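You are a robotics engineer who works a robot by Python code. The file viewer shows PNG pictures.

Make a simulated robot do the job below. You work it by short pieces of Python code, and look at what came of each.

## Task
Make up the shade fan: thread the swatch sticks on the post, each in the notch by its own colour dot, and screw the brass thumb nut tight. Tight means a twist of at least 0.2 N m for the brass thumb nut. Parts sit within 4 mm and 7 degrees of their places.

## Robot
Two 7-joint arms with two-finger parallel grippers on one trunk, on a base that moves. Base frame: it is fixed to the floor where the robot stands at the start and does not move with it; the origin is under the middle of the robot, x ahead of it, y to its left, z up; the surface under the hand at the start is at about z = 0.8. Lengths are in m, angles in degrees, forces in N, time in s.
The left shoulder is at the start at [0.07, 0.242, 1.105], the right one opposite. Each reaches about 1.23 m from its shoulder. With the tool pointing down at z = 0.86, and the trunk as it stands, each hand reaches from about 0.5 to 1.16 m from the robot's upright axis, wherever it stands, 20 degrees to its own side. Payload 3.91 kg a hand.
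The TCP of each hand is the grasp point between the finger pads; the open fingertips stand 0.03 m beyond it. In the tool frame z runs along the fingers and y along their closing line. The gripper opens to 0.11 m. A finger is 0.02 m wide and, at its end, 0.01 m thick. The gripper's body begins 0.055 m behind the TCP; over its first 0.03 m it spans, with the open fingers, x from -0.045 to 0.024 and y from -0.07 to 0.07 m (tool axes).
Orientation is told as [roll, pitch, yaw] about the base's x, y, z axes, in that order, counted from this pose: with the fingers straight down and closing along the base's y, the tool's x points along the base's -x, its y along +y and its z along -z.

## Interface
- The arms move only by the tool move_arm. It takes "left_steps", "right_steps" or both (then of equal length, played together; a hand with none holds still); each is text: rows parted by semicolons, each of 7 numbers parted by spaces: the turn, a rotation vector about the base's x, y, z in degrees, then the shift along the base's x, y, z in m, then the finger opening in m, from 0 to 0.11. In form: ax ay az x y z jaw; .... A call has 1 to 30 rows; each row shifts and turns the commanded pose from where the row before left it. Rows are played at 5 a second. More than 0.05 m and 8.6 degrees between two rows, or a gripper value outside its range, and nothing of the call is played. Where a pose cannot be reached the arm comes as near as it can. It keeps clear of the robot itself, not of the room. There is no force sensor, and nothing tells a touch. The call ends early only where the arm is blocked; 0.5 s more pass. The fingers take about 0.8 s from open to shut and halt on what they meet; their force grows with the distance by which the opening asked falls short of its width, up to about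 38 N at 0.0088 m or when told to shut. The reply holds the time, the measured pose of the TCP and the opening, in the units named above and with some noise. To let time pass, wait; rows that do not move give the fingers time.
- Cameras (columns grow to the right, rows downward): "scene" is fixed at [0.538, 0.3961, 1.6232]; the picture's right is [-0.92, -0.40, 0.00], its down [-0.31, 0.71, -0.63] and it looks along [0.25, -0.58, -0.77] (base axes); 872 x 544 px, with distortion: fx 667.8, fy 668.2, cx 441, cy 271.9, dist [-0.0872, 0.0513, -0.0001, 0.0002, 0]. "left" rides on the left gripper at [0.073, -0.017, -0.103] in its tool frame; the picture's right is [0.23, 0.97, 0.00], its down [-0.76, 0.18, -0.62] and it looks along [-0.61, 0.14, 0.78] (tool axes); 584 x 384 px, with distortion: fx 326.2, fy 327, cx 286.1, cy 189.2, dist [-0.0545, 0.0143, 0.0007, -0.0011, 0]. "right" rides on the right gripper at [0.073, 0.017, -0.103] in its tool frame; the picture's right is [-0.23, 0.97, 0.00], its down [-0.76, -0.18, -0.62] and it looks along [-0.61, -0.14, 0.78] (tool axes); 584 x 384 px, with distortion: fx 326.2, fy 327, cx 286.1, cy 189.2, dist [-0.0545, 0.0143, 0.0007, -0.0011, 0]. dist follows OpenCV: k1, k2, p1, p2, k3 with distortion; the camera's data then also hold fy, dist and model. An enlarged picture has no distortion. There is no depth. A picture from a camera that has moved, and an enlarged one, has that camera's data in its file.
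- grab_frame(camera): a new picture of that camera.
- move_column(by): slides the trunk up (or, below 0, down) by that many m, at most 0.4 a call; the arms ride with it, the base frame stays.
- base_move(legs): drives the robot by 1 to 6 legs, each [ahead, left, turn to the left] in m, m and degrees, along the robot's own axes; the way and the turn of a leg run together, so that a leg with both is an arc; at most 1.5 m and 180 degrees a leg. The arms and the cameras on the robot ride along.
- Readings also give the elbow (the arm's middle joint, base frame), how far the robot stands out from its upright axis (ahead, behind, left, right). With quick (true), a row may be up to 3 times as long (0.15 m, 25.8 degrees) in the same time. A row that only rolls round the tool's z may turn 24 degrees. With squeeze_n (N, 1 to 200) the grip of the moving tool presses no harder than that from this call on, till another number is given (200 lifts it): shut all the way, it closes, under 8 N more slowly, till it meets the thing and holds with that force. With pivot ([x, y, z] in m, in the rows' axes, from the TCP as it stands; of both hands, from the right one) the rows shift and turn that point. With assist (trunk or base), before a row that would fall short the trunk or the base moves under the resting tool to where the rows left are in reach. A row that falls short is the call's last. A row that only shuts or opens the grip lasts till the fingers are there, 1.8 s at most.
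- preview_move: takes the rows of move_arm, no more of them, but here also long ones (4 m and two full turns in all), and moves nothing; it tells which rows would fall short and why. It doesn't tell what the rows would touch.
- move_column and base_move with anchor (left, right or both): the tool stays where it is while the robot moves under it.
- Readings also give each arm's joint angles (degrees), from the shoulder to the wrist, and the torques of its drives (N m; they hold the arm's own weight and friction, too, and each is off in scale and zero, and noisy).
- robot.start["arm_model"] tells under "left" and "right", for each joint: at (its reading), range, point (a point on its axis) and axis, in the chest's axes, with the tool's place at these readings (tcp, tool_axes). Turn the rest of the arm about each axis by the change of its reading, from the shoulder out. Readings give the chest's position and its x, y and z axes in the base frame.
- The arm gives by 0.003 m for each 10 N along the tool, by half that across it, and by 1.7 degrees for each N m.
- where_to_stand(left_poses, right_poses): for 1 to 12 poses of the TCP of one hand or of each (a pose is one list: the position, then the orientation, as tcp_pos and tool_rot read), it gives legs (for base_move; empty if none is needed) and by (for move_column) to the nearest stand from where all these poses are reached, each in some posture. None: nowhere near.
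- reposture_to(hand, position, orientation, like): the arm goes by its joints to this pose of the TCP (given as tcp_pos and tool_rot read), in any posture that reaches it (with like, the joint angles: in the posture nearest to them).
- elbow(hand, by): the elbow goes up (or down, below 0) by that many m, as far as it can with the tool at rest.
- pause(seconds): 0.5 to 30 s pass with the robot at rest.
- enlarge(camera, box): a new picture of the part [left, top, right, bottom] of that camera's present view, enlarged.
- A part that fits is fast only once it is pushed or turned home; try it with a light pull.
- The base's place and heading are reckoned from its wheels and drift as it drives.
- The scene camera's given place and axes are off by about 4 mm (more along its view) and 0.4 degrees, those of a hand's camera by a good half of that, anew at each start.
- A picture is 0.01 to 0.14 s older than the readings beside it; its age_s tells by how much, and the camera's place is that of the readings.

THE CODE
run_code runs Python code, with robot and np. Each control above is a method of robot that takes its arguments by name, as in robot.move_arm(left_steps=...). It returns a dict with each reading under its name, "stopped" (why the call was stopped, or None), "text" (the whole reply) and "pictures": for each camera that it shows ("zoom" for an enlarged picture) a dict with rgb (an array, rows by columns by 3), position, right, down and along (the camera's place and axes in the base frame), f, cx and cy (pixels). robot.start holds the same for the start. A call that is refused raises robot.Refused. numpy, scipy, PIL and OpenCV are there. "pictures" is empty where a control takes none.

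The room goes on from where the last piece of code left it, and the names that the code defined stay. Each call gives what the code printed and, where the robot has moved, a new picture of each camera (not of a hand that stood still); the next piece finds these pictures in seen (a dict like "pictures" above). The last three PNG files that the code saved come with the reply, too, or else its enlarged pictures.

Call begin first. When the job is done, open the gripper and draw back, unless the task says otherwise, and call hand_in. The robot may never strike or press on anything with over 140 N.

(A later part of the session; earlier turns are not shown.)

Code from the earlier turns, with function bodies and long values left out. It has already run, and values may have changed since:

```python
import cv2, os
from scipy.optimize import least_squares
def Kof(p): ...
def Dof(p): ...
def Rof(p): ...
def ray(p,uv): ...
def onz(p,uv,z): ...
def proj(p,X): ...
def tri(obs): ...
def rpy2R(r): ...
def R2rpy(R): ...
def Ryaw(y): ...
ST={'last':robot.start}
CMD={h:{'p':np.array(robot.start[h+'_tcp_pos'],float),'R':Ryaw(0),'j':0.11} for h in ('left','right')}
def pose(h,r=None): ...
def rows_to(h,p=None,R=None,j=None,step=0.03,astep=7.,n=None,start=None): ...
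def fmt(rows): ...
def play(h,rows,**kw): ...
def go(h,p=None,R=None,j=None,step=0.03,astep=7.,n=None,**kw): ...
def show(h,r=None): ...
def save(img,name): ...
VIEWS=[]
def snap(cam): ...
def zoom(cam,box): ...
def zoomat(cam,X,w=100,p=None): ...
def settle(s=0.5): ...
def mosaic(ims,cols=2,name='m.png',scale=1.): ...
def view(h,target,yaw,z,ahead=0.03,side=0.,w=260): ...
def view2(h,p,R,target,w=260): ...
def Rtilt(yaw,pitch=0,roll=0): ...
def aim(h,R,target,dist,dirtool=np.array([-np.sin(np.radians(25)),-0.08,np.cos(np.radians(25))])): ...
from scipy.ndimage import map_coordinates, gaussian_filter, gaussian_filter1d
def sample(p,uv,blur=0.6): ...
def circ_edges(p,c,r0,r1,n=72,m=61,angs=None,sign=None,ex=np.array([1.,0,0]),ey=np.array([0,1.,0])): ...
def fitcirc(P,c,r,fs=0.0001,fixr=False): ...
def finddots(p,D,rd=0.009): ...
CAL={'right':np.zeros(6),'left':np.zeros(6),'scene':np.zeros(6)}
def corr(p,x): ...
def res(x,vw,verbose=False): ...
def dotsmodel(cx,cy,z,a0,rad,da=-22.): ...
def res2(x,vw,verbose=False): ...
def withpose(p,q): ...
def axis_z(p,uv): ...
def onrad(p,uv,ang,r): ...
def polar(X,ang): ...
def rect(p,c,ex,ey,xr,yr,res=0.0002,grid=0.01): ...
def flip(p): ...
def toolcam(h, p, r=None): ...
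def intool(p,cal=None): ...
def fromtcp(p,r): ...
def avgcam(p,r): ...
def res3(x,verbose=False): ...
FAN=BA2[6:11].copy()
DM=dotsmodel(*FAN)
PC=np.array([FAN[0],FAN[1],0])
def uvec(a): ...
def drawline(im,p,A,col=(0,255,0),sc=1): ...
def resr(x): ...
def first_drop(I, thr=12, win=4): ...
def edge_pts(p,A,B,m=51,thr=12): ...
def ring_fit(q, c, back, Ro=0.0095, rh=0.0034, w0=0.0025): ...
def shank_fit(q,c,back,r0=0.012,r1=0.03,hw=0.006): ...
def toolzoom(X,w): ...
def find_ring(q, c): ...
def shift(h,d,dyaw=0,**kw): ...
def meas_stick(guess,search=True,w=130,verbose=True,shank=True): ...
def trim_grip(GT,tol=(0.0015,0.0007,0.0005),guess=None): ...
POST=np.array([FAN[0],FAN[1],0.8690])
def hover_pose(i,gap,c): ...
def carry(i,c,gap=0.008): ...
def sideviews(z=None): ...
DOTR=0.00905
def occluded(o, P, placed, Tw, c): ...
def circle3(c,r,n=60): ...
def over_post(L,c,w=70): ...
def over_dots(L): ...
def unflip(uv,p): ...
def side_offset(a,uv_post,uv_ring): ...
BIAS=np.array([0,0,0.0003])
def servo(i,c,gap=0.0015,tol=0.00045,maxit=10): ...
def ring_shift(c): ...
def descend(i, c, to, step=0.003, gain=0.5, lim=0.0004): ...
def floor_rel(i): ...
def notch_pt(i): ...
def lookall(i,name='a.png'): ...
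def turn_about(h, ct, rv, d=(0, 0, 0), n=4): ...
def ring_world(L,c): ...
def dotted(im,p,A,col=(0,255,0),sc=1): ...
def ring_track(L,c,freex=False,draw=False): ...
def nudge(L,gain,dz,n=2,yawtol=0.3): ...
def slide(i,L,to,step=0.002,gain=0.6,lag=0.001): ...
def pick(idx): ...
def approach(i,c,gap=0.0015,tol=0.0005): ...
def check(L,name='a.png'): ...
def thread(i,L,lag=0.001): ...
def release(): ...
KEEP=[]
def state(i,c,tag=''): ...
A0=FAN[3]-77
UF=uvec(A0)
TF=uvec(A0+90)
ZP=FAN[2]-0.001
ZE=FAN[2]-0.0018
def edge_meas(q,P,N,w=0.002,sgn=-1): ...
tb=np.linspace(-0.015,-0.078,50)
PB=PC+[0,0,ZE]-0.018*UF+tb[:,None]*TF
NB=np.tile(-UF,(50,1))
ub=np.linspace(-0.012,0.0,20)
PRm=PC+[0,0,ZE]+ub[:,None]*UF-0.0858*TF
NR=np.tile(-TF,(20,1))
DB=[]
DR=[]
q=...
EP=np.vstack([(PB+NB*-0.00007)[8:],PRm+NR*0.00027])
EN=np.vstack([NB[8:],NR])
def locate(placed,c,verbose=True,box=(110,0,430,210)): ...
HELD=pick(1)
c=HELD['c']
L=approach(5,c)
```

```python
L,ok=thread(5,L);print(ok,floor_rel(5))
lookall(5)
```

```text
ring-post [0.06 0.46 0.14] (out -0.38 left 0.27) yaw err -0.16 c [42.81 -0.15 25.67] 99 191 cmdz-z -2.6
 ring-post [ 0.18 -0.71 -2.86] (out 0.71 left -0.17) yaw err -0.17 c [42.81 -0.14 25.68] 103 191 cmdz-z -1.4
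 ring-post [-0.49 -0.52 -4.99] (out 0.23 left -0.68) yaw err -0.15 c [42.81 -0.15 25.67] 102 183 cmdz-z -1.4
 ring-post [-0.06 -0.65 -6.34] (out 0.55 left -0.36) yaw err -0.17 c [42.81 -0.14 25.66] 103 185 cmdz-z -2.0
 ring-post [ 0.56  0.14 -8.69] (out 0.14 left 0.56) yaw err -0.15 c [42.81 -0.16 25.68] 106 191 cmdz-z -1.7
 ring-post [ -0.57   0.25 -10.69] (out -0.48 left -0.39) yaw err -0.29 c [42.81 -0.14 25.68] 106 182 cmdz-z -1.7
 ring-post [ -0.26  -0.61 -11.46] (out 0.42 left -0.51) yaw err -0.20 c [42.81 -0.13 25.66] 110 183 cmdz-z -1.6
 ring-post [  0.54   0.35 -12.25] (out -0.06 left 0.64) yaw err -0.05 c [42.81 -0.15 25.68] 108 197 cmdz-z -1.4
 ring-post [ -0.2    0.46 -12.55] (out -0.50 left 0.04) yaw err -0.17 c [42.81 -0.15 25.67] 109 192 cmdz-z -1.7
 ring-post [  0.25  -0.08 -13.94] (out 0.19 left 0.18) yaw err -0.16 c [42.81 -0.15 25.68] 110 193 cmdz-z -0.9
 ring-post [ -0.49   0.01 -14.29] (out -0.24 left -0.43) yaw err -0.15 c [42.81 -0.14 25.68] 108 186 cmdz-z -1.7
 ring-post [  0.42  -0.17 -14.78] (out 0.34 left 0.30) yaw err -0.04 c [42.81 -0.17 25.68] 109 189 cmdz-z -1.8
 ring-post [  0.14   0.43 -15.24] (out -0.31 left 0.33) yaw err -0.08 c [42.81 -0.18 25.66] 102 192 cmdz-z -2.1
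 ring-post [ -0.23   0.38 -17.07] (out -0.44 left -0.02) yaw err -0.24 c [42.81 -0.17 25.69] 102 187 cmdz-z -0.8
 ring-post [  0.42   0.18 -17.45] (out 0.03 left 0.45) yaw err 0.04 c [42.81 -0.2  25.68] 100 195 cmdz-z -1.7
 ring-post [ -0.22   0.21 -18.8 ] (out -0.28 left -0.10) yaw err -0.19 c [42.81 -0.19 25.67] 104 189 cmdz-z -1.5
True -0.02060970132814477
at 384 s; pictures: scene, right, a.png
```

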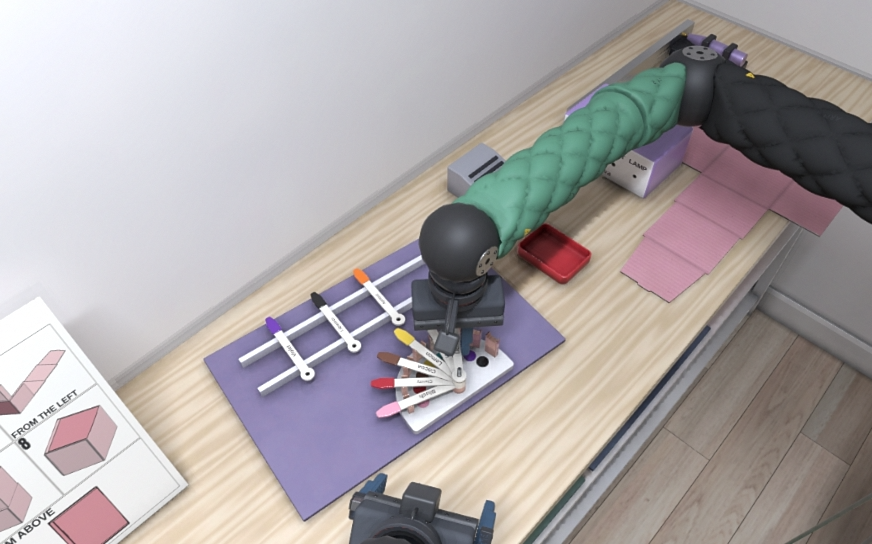

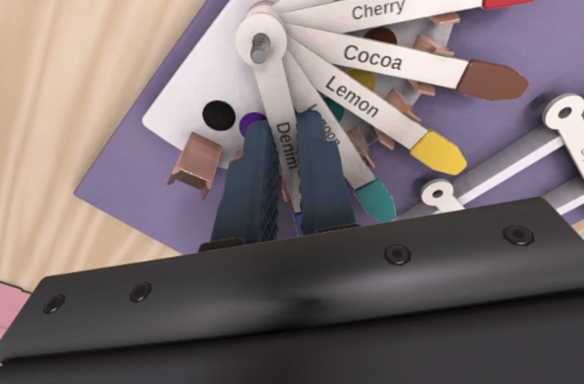

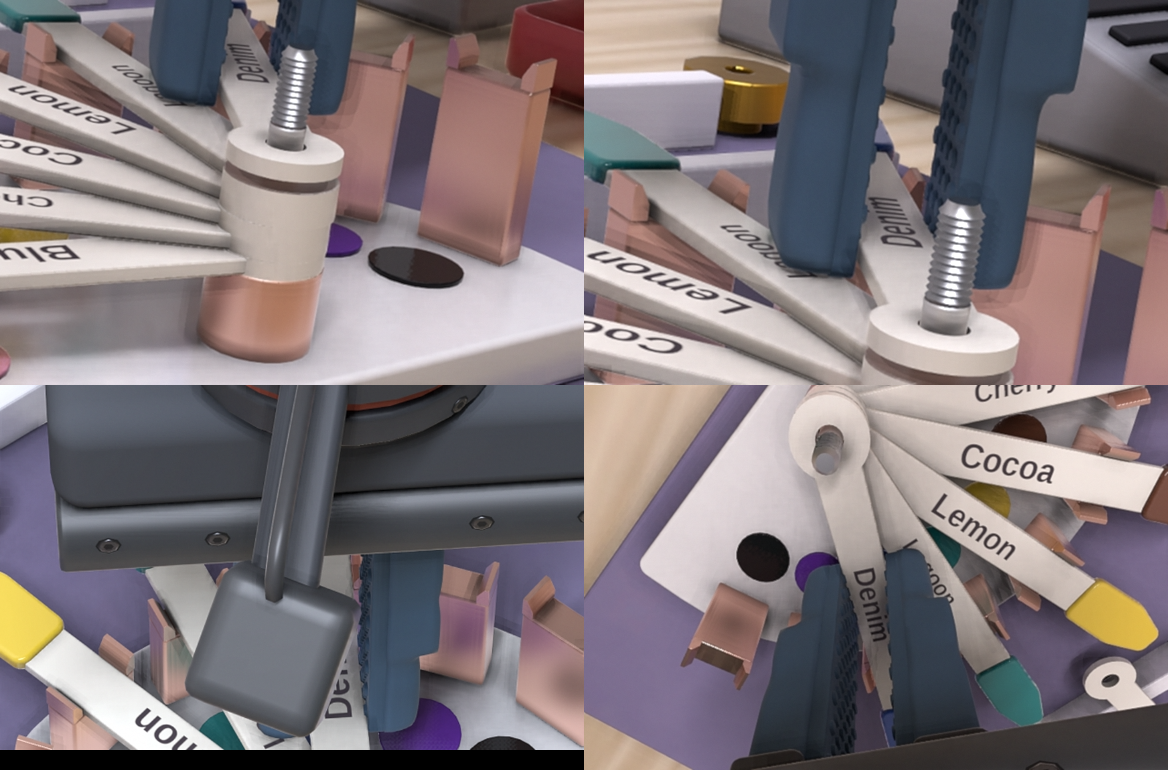

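```python
release();lookall(5,'b.png')
GT=np.array([0.043,0,0.026])
HELD=pick(7);c=HELD['c']
zs1=zoom('scene',(360,295,530,435));save(zs1['rgb'],'c.png')
L=approach(6,c);check(L);print(L['n'])
```

```text
ring(tool,mm) [42.05  0.64 43.72] ang 0.03 w 12.00 off -0.06 n 90 e 0.012 hole [-0. -0.  0.] 3.36
ring(tool,mm) [42.66 -0.4  31.73] ang 0.04 w 11.84 off -0.03 n 90 e 0.013 hole [-0.01 -0.    0.  ] 3.36
ring(tool,mm) [43.75  0.8  25.74] ang 0.14 w 11.85 off -0.04 n 90 e 0.012 hole [-0. -0.  0.] 3.36
ring(tool,mm) [43.66 -0.18 25.42] ang 0.09 w 11.83 off -0.01 n 90 e 0.012 hole [-0.   -0.01  0.  ] 3.36
ring(tool,mm) [42.7   0.22 26.77] ang 0.01 w 11.83 off 0.00 n 90 e 0.011 hole [-0.   -0.01  0.  ] 3.36
ring(tool,mm) [42.61 -0.27 26.07] ang -0.03 w 11.80 off 0.02 n 90 e 0.014 hole [-0. -0.  0.] 3.36
ring(tool,mm) [42.6  -0.19 26.63] ang -0.19 w 12.00 off -0.05 n 90 e 0.014 hole [-0.01 -0.01  0.  ] 3.36
right t 402.0 [0.937  0.0165 0.8643] [ -0.2   0.1 -29.1] open 0.0108 cmd [0.9371 0.0174 0.8626] [  0.     0.   -29.33] q [83.6, 16.5, -83.4, 69.8, -97.7, 92.1, -98.2]
ring(tool,mm) [42.6  -0.18 26.66] ang -0.04 w 12.09 off -0.14 n 90 e 0.016 hole [-0. -0.  0.] 3.37
right t 407.4 [ 0.7057 -0.0719  0.9061] [ -0.3   0.1 -84. ] open 0.0108 cmd [ 0.7071 -0.072   0.9057] [  0.     0.   -84.14] q [81.4, 36.9, -79.6, 111.2, -94.7, 97.1, -22.7]
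 ring-post [-0.42 -0.28  7.94] (out 0.24 left -0.44) yaw err 0.25 c [42.6  -0.19 26.82] 88 111 cmdz-z -0.7
 ring-post [-0.69 -0.55  4.72] (out 0.48 left -0.74) yaw err 0.22 c [42.6  -0.18 26.81] 97 107 cmdz-z -1.1
 ring-post [0.35 0.68 1.64] (out -0.64 left 0.41) yaw err 0.22 c [42.6  -0.18 26.82] 103 105 cmdz-z -1.1
 ring-post [-0.4   0.73  1.23] (out -0.77 left -0.32) yaw err 0.22 c [42.6  -0.18 26.82] 102 102 cmdz-z -0.9
 ring-post [-0.36 -0.58  1.35] (out 0.54 left -0.42) yaw err 0.23 c [42.6  -0.17 26.83] 102 110 cmdz-z -0.8
 ring-post [0.59 0.31 2.09] (out -0.25 left 0.62) yaw err 0.24 c [42.6  -0.17 26.82] 101 108 cmdz-z -1.4
 ring-post [0.61 0.33 2.  ] (out -0.27 left 0.64) yaw err 0.24 c [42.6  -0.17 26.82] 102 110 cmdz-z -1.9
 ring-post [ 0.2  -0.59  0.69] (out 0.60 left 0.13) yaw err 0.20 c [42.6  -0.17 26.82] 105 109 cmdz-z -1.0
 ring-post [-0.53 -0.01  1.95] (out -0.04 left -0.53) yaw err 0.23 c [42.6  -0.17 26.82] 102 106 cmdz-z -1.5
 ring-post [ 0.02 -0.04  0.87] (out 0.04 left 0.02) yaw err 0.23 c [42.6  -0.17 26.81] 103 108 cmdz-z -0.9
[ 0  0  0  8  5  3  0 30 62]
at 418 s; pictures: scene, right, b.png, c.png, a.png
```

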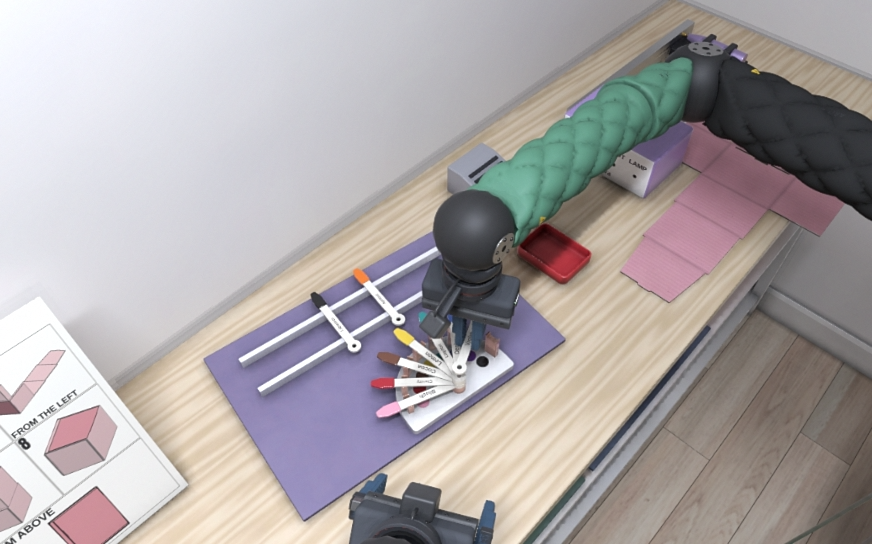

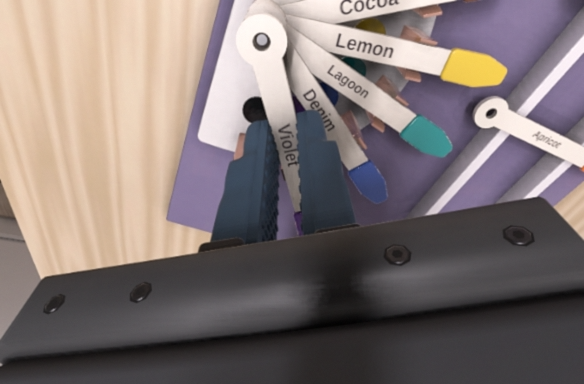

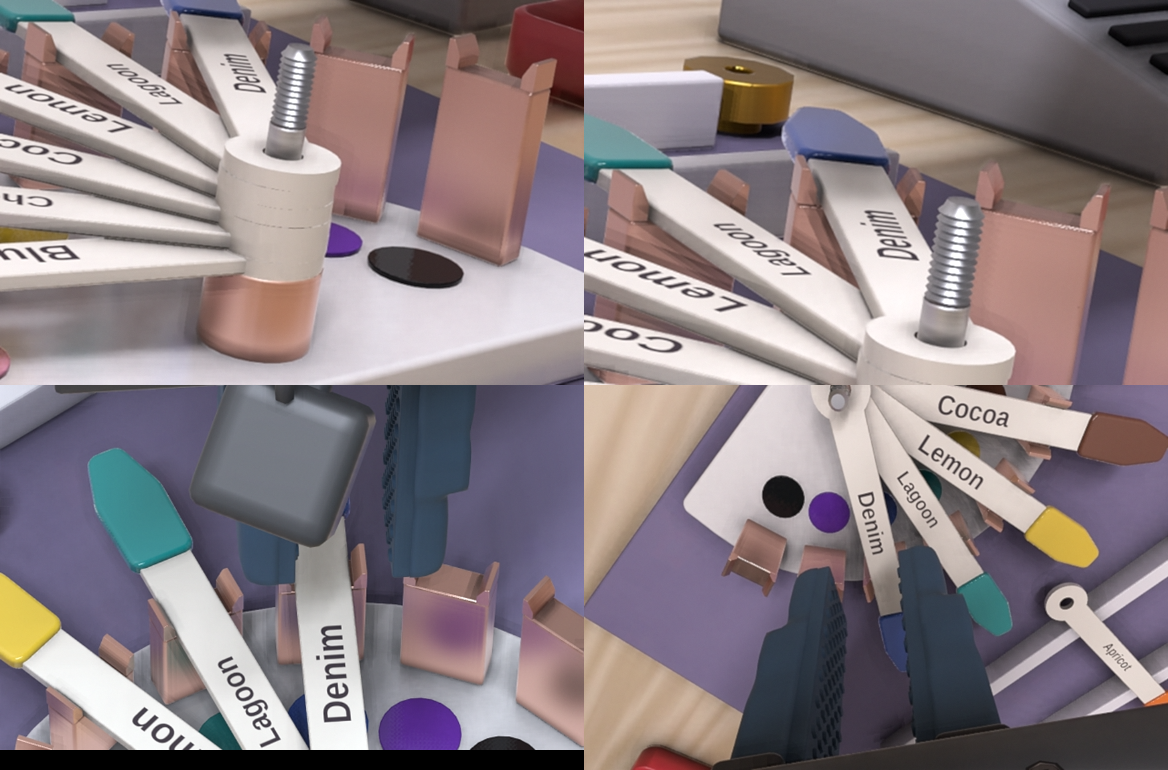

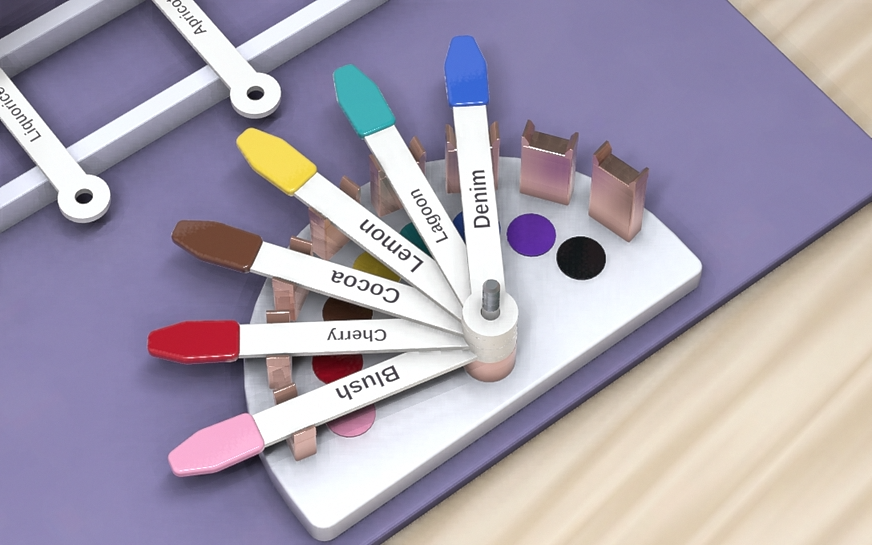

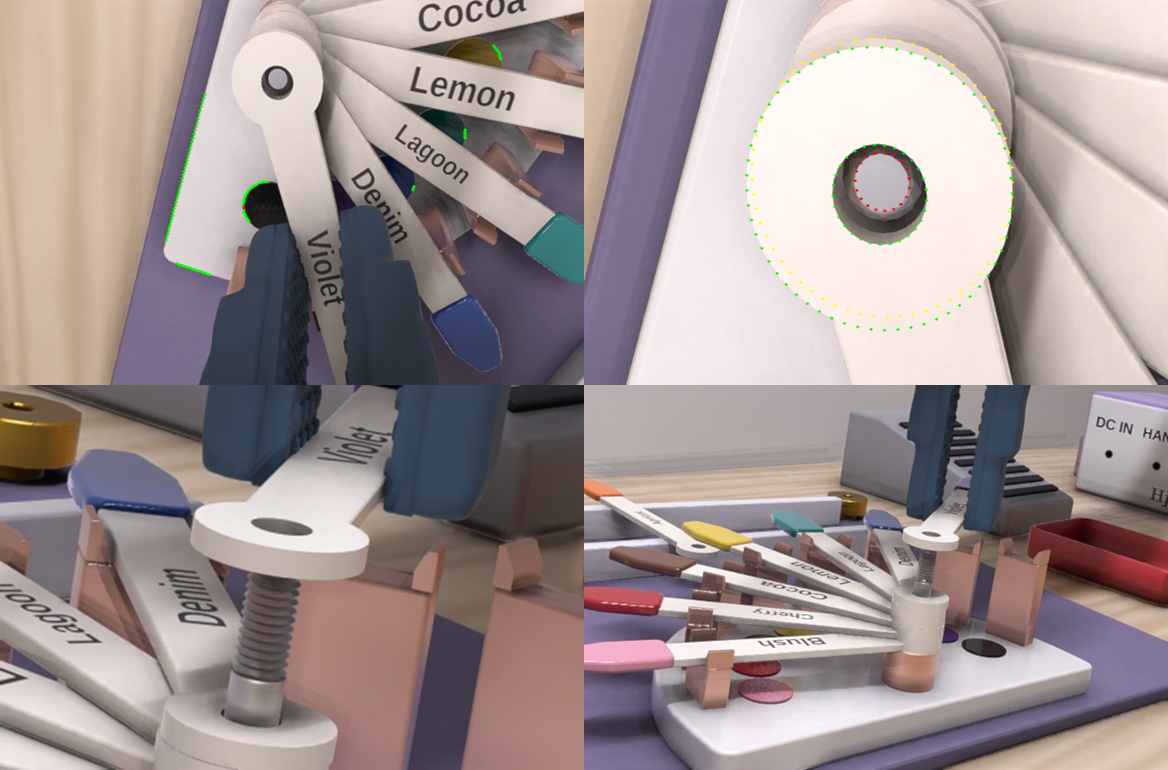

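```python
L,ok=thread(6,L);print(ok,floor_rel(6))
lookall(6)
```

```text
ring-post [-0.32 -0.44 -0.83] (out 0.40 left -0.36) yaw err 0.23 c [42.6  -0.16 26.81] 107 106 cmdz-z -1.2
 ring-post [-0.26  0.19 -3.4 ] (out -0.22 left -0.23) yaw err 0.24 c [42.6  -0.16 26.81] 107 103 cmdz-z -0.6
 ring-post [ 0.59 -0.02 -5.82] (out 0.08 left 0.59) yaw err 0.17 c [42.6  -0.16 26.82] 110 108 cmdz-z -0.2
 ring-post [ 0.35  0.34 -7.24] (out -0.31 left 0.38) yaw err 0.34 c [42.6  -0.17 26.82] 112 107 cmdz-z -0.8
 ring-post [-0.   -0.1  -9.13] (out 0.10 left -0.01) yaw err 0.27 c [42.6  -0.17 26.83] 113 107 cmdz-z -0.9
 ring-post [ -0.66   0.33 -11.41] (out -0.39 left -0.63) yaw err 0.25 c [42.6  -0.16 26.82] 112 97 cmdz-z -0.6
 ring-post [ -0.24  -0.1  -11.87] (out 0.08 left -0.25) yaw err 0.28 c [42.6  -0.16 26.83] 113 103 cmdz-z -0.8
 ring-post [  0.27  -0.22 -12.76] (out 0.24 left 0.24) yaw err 0.26 c [42.6  -0.17 26.84] 115 111 cmdz-z -1.1
 ring-post [ -0.    -0.52 -13.82] (out 0.51 left -0.06) yaw err 0.24 c [42.6  -0.16 26.85] 119 108 cmdz-z -1.2
 ring-post [ -0.43  -0.34 -14.19] (out 0.29 left -0.46) yaw err 0.12 c [42.6  -0.15 26.86] 114 103 cmdz-z -1.4
 ring-post [ -0.51   0.01 -14.62] (out -0.06 left -0.50) yaw err 0.26 c [42.6  -0.15 26.84] 115 106 cmdz-z -1.6
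 ring-post [ -0.05   0.13 -15.36] (out -0.13 left -0.03) yaw err 0.28 c [42.6  -0.15 26.85] 95 107 cmdz-z -1.5
 ring-post [  0.     0.35 -16.81] (out -0.34 left 0.04) yaw err 0.30 c [42.6  -0.15 26.82] 75 106 cmdz-z -1.2
True -0.017609701328144767
at 433 s; pictures: scene, right, a.png
```

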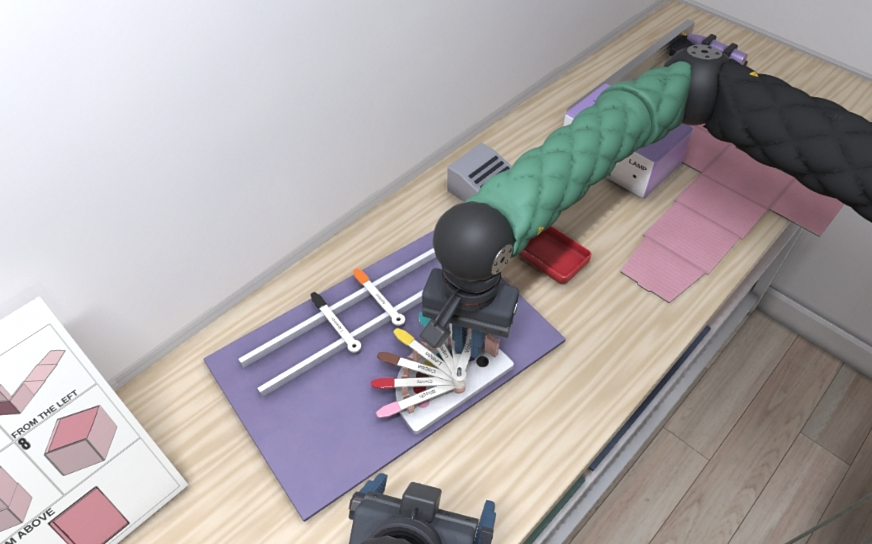

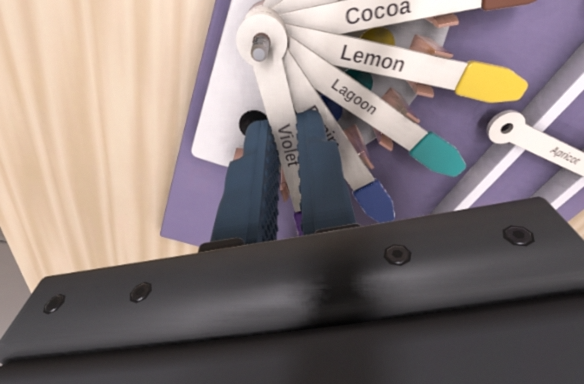

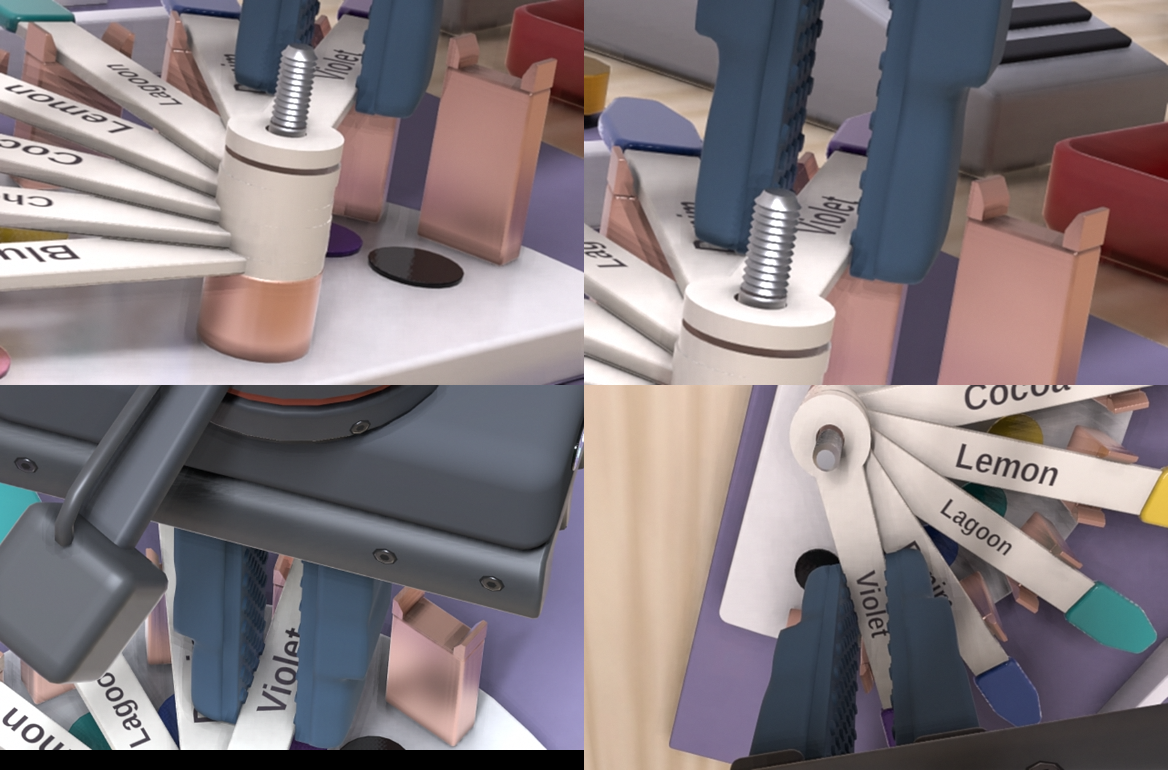

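```python
release();lookall(6,'b.png')
GT=np.array([0.043,0,0.0257])
HELD=pick(5);c=HELD['c']
zs1=zoom('scene',(360,295,530,435));save(zs1['rgb'],'c.png')
carry(7,c,gap=0.006);L=state(7,c);check(L);print(L['n'])
```

```text
ring(tool,mm) [40.92  0.78 43.11] ang 0.00 w 12.02 off -0.08 n 90 e 0.014 hole [-0.01 -0.01  0.  ] 3.36
ring(tool,mm) [43.63  0.31 31.13] ang 0.03 w 12.04 off -0.11 n 90 e 0.012 hole [-0.01 -0.01  0.  ] 3.36
ring(tool,mm) [42.78  0.2  26.45] ang -0.12 w 12.00 off -0.06 n 90 e 0.013 hole [-0.01 -0.01  0.  ] 3.36
ring(tool,mm) [43.46  0.37 25.84] ang 0.16 w 11.86 off -0.07 n 90 e 0.014 hole [-0.01 -0.    0.  ] 3.36
ring(tool,mm) [43.38 -0.18 26.42] ang -0.15 w 12.04 off -0.10 n 90 e 0.014 hole [-0.01 -0.01  0.  ] 3.36
right t 448.7 [ 0.8978 -0.0486  0.8646] [ -0.3  -0.1 -29. ] open 0.0111 cmd [ 0.9012 -0.0493  0.8626] [  0.     0.   -29.13] q [82.6, 24.9, -82.9, 80.6, -97.9, 92.7, -95.9]
ring(tool,mm) [43.37 -0.18 26.44] ang -0.04 w 12.10 off -0.16 n 90 e 0.015 hole [-0.   -0.01  0.  ] 3.37
right t 454.9 [ 0.6907 -0.0723  0.9065] [   0.1   -0.1 -106.1] open 0.0111 cmd [ 0.6907 -0.0713  0.9044] [   0.      0.   -106.14] q [80.2, 37.4, -79.0, 113.5, -95.8, 97.5, 0.9]
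 ring-post [ 0.81 -1.17 10.3 ] (out 0.90 left 1.10) yaw err 0.14 c [43.37 -0.23 23.75] 60 47 cmdz-z -1.4
[ 0  0  0  0  7  5  2  0 33]
at 455 s; pictures: scene, right, b.png, c.png, a.png
```

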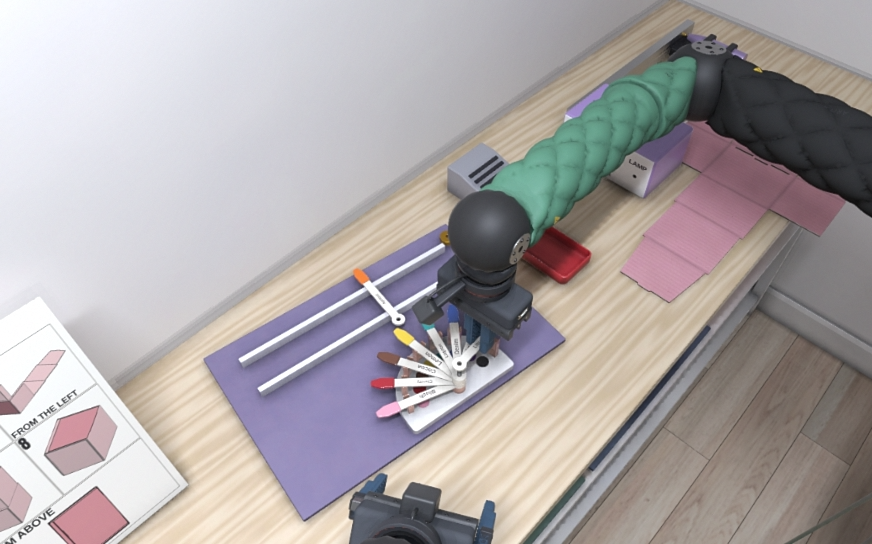

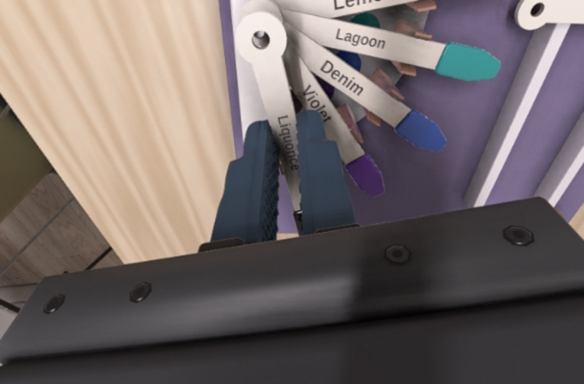

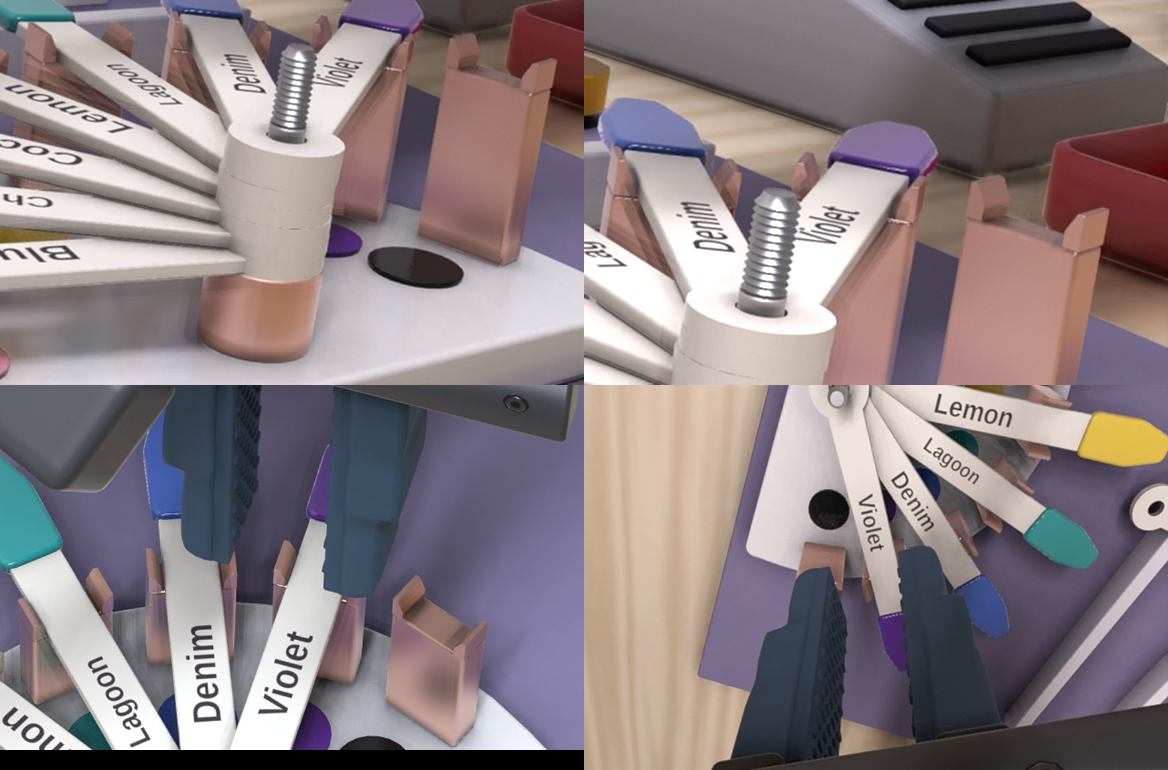

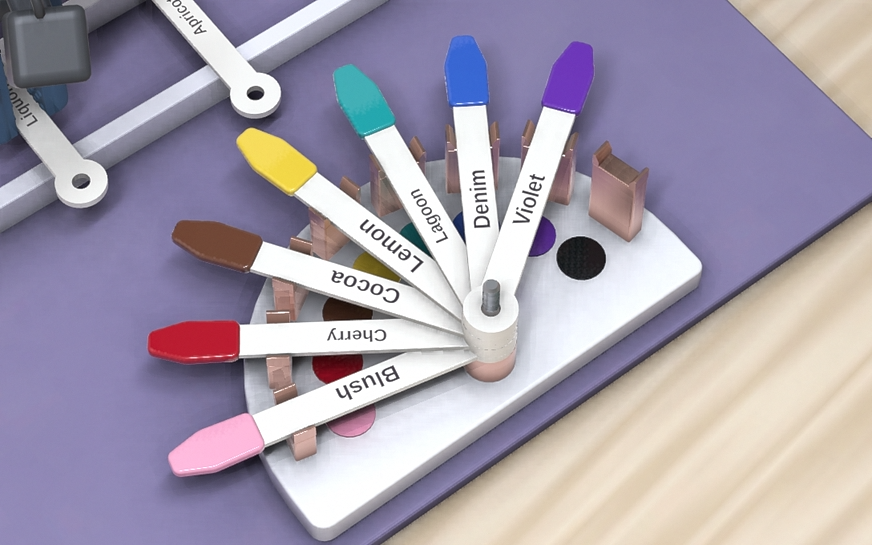

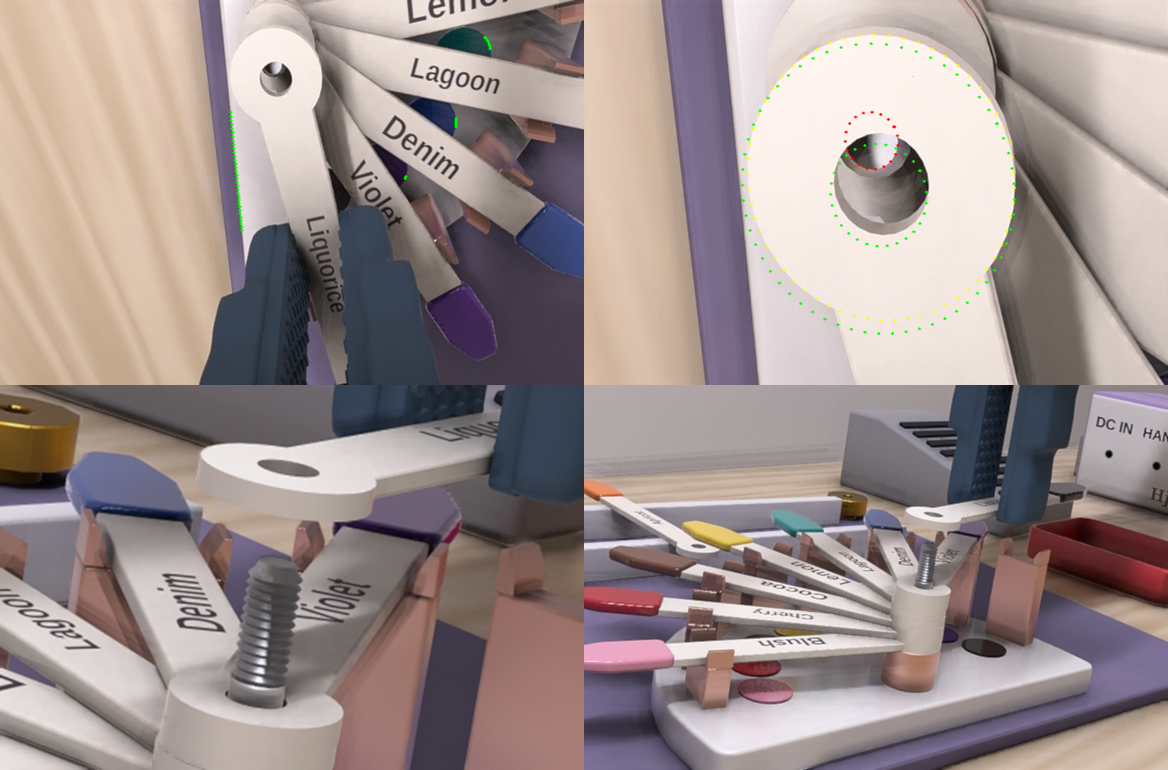

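```python
def post_fix(L,c,draw=False):
    qz=toolzoom(c,70);qw=withpose(qz,L['q']);o=qw['position'];X=L['p']+L['R']@c
    a=np.linspace(0,2*np.pi,72,endpoint=False);d=np.c_[np.cos(a),np.sin(a),0*a];Cc=POST.copy()
    def vis(P):
        v=np.ones(len(P),bool)
        for z in (X[2],X[2]-0.003):
            if z>POST[2]:
                Q=o+(P-o)*((z-o[2])/(P[:,2]-o[2]))[:,None];v&=np.linalg.norm(Q[:,:2]-X[:2],axis=1)<0.00336-0.0002
        return v
    G=np.zeros(qw['rgb'].shape[:2]);b=gaussian_filter(qw['rgb'].astype(float),(1.2,1.2,0));gy,gx=np.gradient(b.mean(2))
    best=None
    offs=np.arange(-0.001,0.00101,0.00005)
    for dx in offs:
        for dy in offs:
            Cq=POST+[dx,dy,0];P=Cq+d*0.00198;v=vis(P)
            if v.sum()<20: continue
            Xc=(np.vstack([P[v],Cq])-o)@Rof(qw);uv=qw['f']*Xc[:,:2]/Xc[:,2:]+[qw['cx'],qw['cy']];nn=uv[:-1]-uv[-1];nn/=np.linalg.norm(nn,axis=1)[:,None];uv=uv[:-1]
            g=np.abs(map_coordinates(gx,uv.T[::-1],order=1)*nn[:,0]+map_coordinates(gy,uv.T[::-1],order=1)*nn[:,1])
            sc=np.minimum(g,5).sum()/(v.sum()+12)
            if best is None or sc>best[0]: best=(sc,Cq,v.sum())
    I=qw['rgb'].copy()
    if best is None: return np.zeros(3),0,I
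    dotted(I,qw,circle3(best[1],0.00198,25),(255,0,0));dotted(I,qw,circle3(X,0.00336,30))
    return best[1]-POST,best[0],I
def state7(c):
    L=locate(7,c,verbose=False)
    qz=toolzoom(c,130);af=ring_fit(qz,c,180,w0=0.0016);sl=(af['c']-c)[:2]
    dl,sc,I=post_fix(L,c)
    e0=L['p']+L['R']@c+[0,0,-0.003]-POST+BIAS;e=e0-dl;a=FAN[3]-154
    L.update(e=e,c=c,ey=a-L['yaw'],I=I,slip=sl)
    print('ring-post',(e*1e3).round(2),'post fix',(dl[:2]*1e3).round(2),'%.1f'%sc,'yaw err %.2f'%-L['ey'],'slip',(sl*1e3).round(2),af['n'],'zread %.4f %.4f'%(ST['last']['right_tcp_pos'][2],L['p'][2]))
    return L
c=HELD['c'];L=state7(c);ims=[L['I']]
for it in range(8):
    lat=np.hypot(*L['e'][:2])
    if lat<0.0005 and L['e'][2]<0.0026: break
    nudge(L,0.6,max(0.0018-L['e'][2]+(0.001 if lat>0.001 else 0),-0.003));L=state7(c);ims.append(L['I'])
a,b=sideviews();mosaic(ims[-3:]+[flip(a)],2,'a.png')
```

```text
ring-post [ 0.91 -1.14  7.62] post fix [-0.05 -0.05] 3.6 yaw err 0.14 slip [0.05 0.01] 90 zread 0.9065 0.9058
ring-post [-1.31 -0.75  4.35] post fix [-0.15 -0.05] 3.6 yaw err 0.07 slip [0.04 0.01] 90 zread 0.9022 0.9026
ring-post [0.13 0.84 3.67] post fix [-0.2  0. ] 4.3 yaw err 0.10 slip [0.04 0.01] 90 zread 0.9013 0.9019
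ring-post [-0.28  0.21  1.68] post fix [-0.15  0.  ] 4.3 yaw err 0.17 slip [0.04 0.01] 90 zread 0.8992 0.8999
at 459 s; pictures: scene, right, a.png
```

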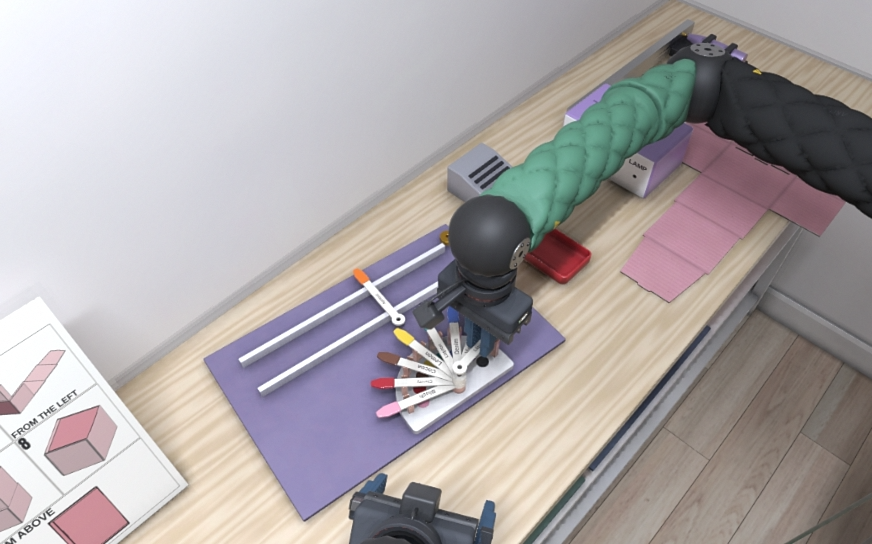

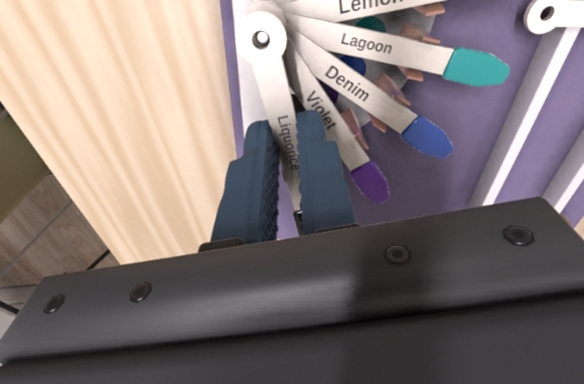

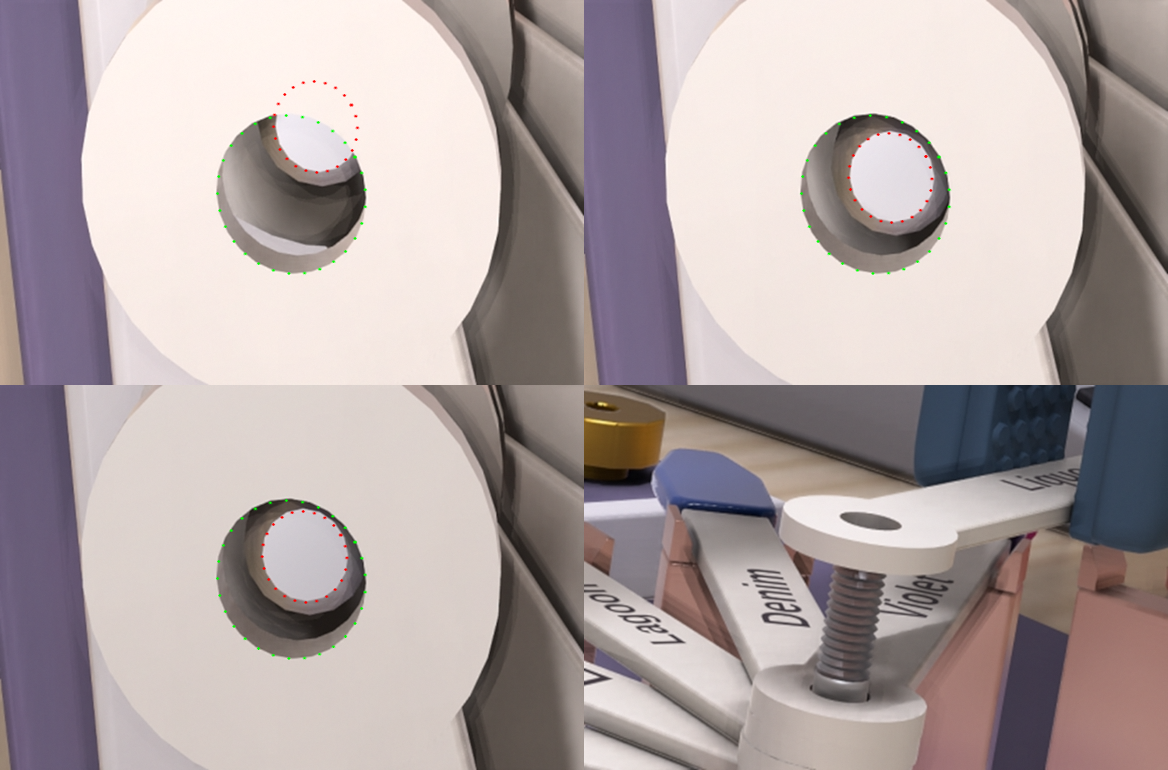

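```python
to=floor_rel(7)+0.0003+0.0006+0.0005
for it in range(20):
    z=L['e'][2];lat=np.hypot(*L['e'][:2])
    if z<to+0.0005: break
    nudge(L,0.5,max(-0.002 if lat<0.0008 else -0.0005,to-z));L=state7(c)
    if np.linalg.norm(L['slip'])>0.0004: print('slip');break
lookall(7)
```

```text
ring-post [-0.61 -0.26 -0.12] post fix [-0.1  0. ] 4.2 yaw err 0.07 slip [0.04 0.01] 90 zread 0.8975 0.8981
ring-post [ 0.07  0.21 -2.64] post fix [-0.1  -0.05] 4.3 yaw err 0.13 slip [0.05 0.02] 90 zread 0.8950 0.8956
ring-post [-0.49 -0.19 -4.35] post fix [-0.2 -0.1] 4.3 yaw err 0.03 slip [0.04 0.03] 90 zread 0.8946 0.8938
ring-post [-0.04 -0.65 -6.07] post fix [-0.15  0.  ] 4.3 yaw err 0.13 slip [0.05 0.02] 90 zread 0.8921 0.8921
ring-post [ 0.12  0.2  -8.9 ] post fix [-0.1  0. ] 4.3 yaw err 0.10 slip [0.05 0.02] 90 zread 0.8884 0.8893
ring-post [  0.62  -0.32 -10.24] post fix [-0.1  -0.05] 4.3 yaw err 0.14 slip [0.05 0.02] 90 zread 0.8874 0.8880
ring-post [ -0.1   -0.11 -12.13] post fix [-0.2 -0.1] 4.3 yaw err 0.12 slip [0.05 0.02] 90 zread 0.8864 0.8861
ring-post [  0.11   0.29 -13.65] post fix [-0.1 -0.1] 4.3 yaw err 0.21 slip [0.04 0.01] 90 zread 0.8832 0.8845
at 468 s; pictures: scene, right, a.png
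```

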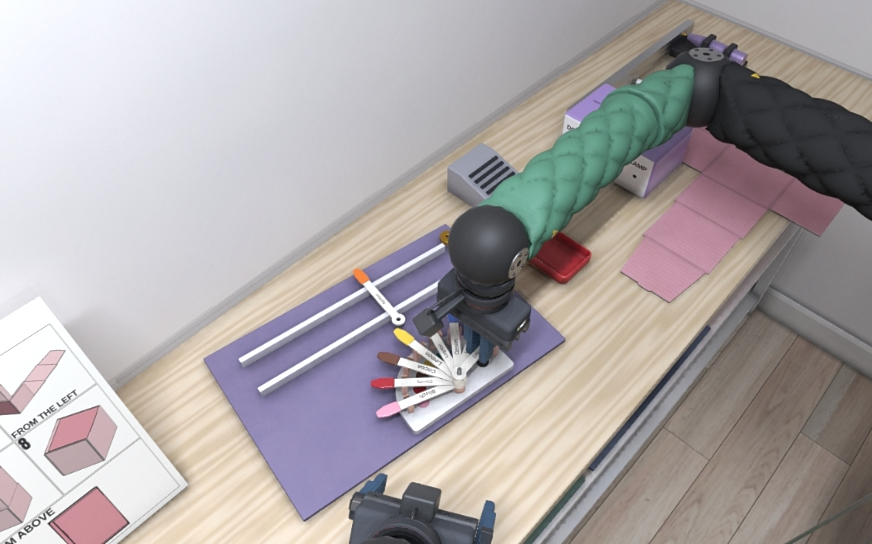

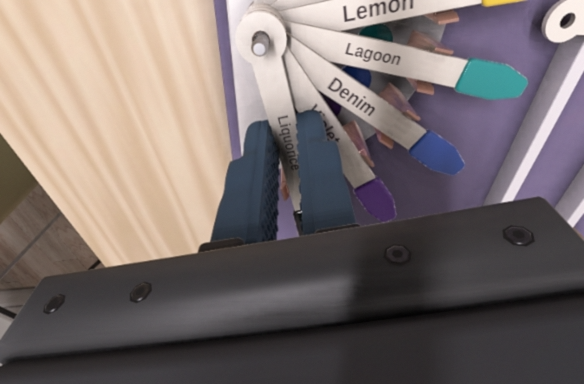

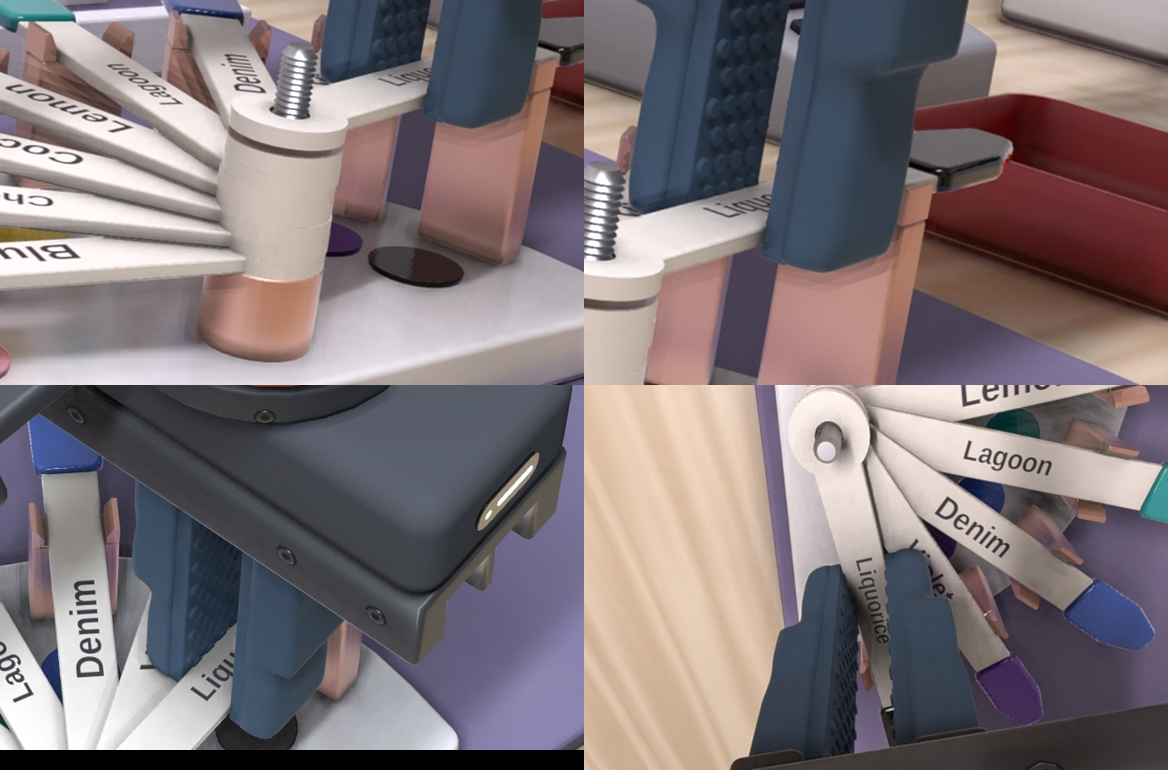

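```python
release();lookall(7,'b.png')
NUT=np.array([0.8261,-0.2792,0.822])
go('right',np.r_[CMD['right']['p'][:2],0.94]);go('right',[NUT[0],NUT[1],0.94],Ryaw(-30),j=0.045)
go('right',np.r_[(NUT-0.028*uvec(-30))[:2],0.885],step=0.015);r=settle(0.8);show('right')
f=snap('right');zn=zoomat('right',NUT,110,f);NV=[(corr(avgcam(zn,r),CAL['right']),r)]
fl=snap('left');zl=zoomat('left',NUT,40,fl)
zsn=zoomat('scene',NUT,60)
mosaic([zn,flip(zl),cv2.resize(zsn['rgb'],(584,365))],2,'a.png');print(zl['f'],zn['f'])
zs1=zoom('scene',(360,295,530,435));save(zs1['rgb'],'c.png')
```

```text
right t 477.7 [ 0.8013 -0.2671  0.8857] [ -0.1   0.1 -30. ] open 0.045 cmd [ 0.8019 -0.2652  0.885 ] [  0.   0. -30.] q [80.3, 49.2, -79.1, 100.5, -95.9, 94.4, -99.5]
4748.7 1721.0
at 478 s; pictures: scene, right, b.png, a.png, c.png
```

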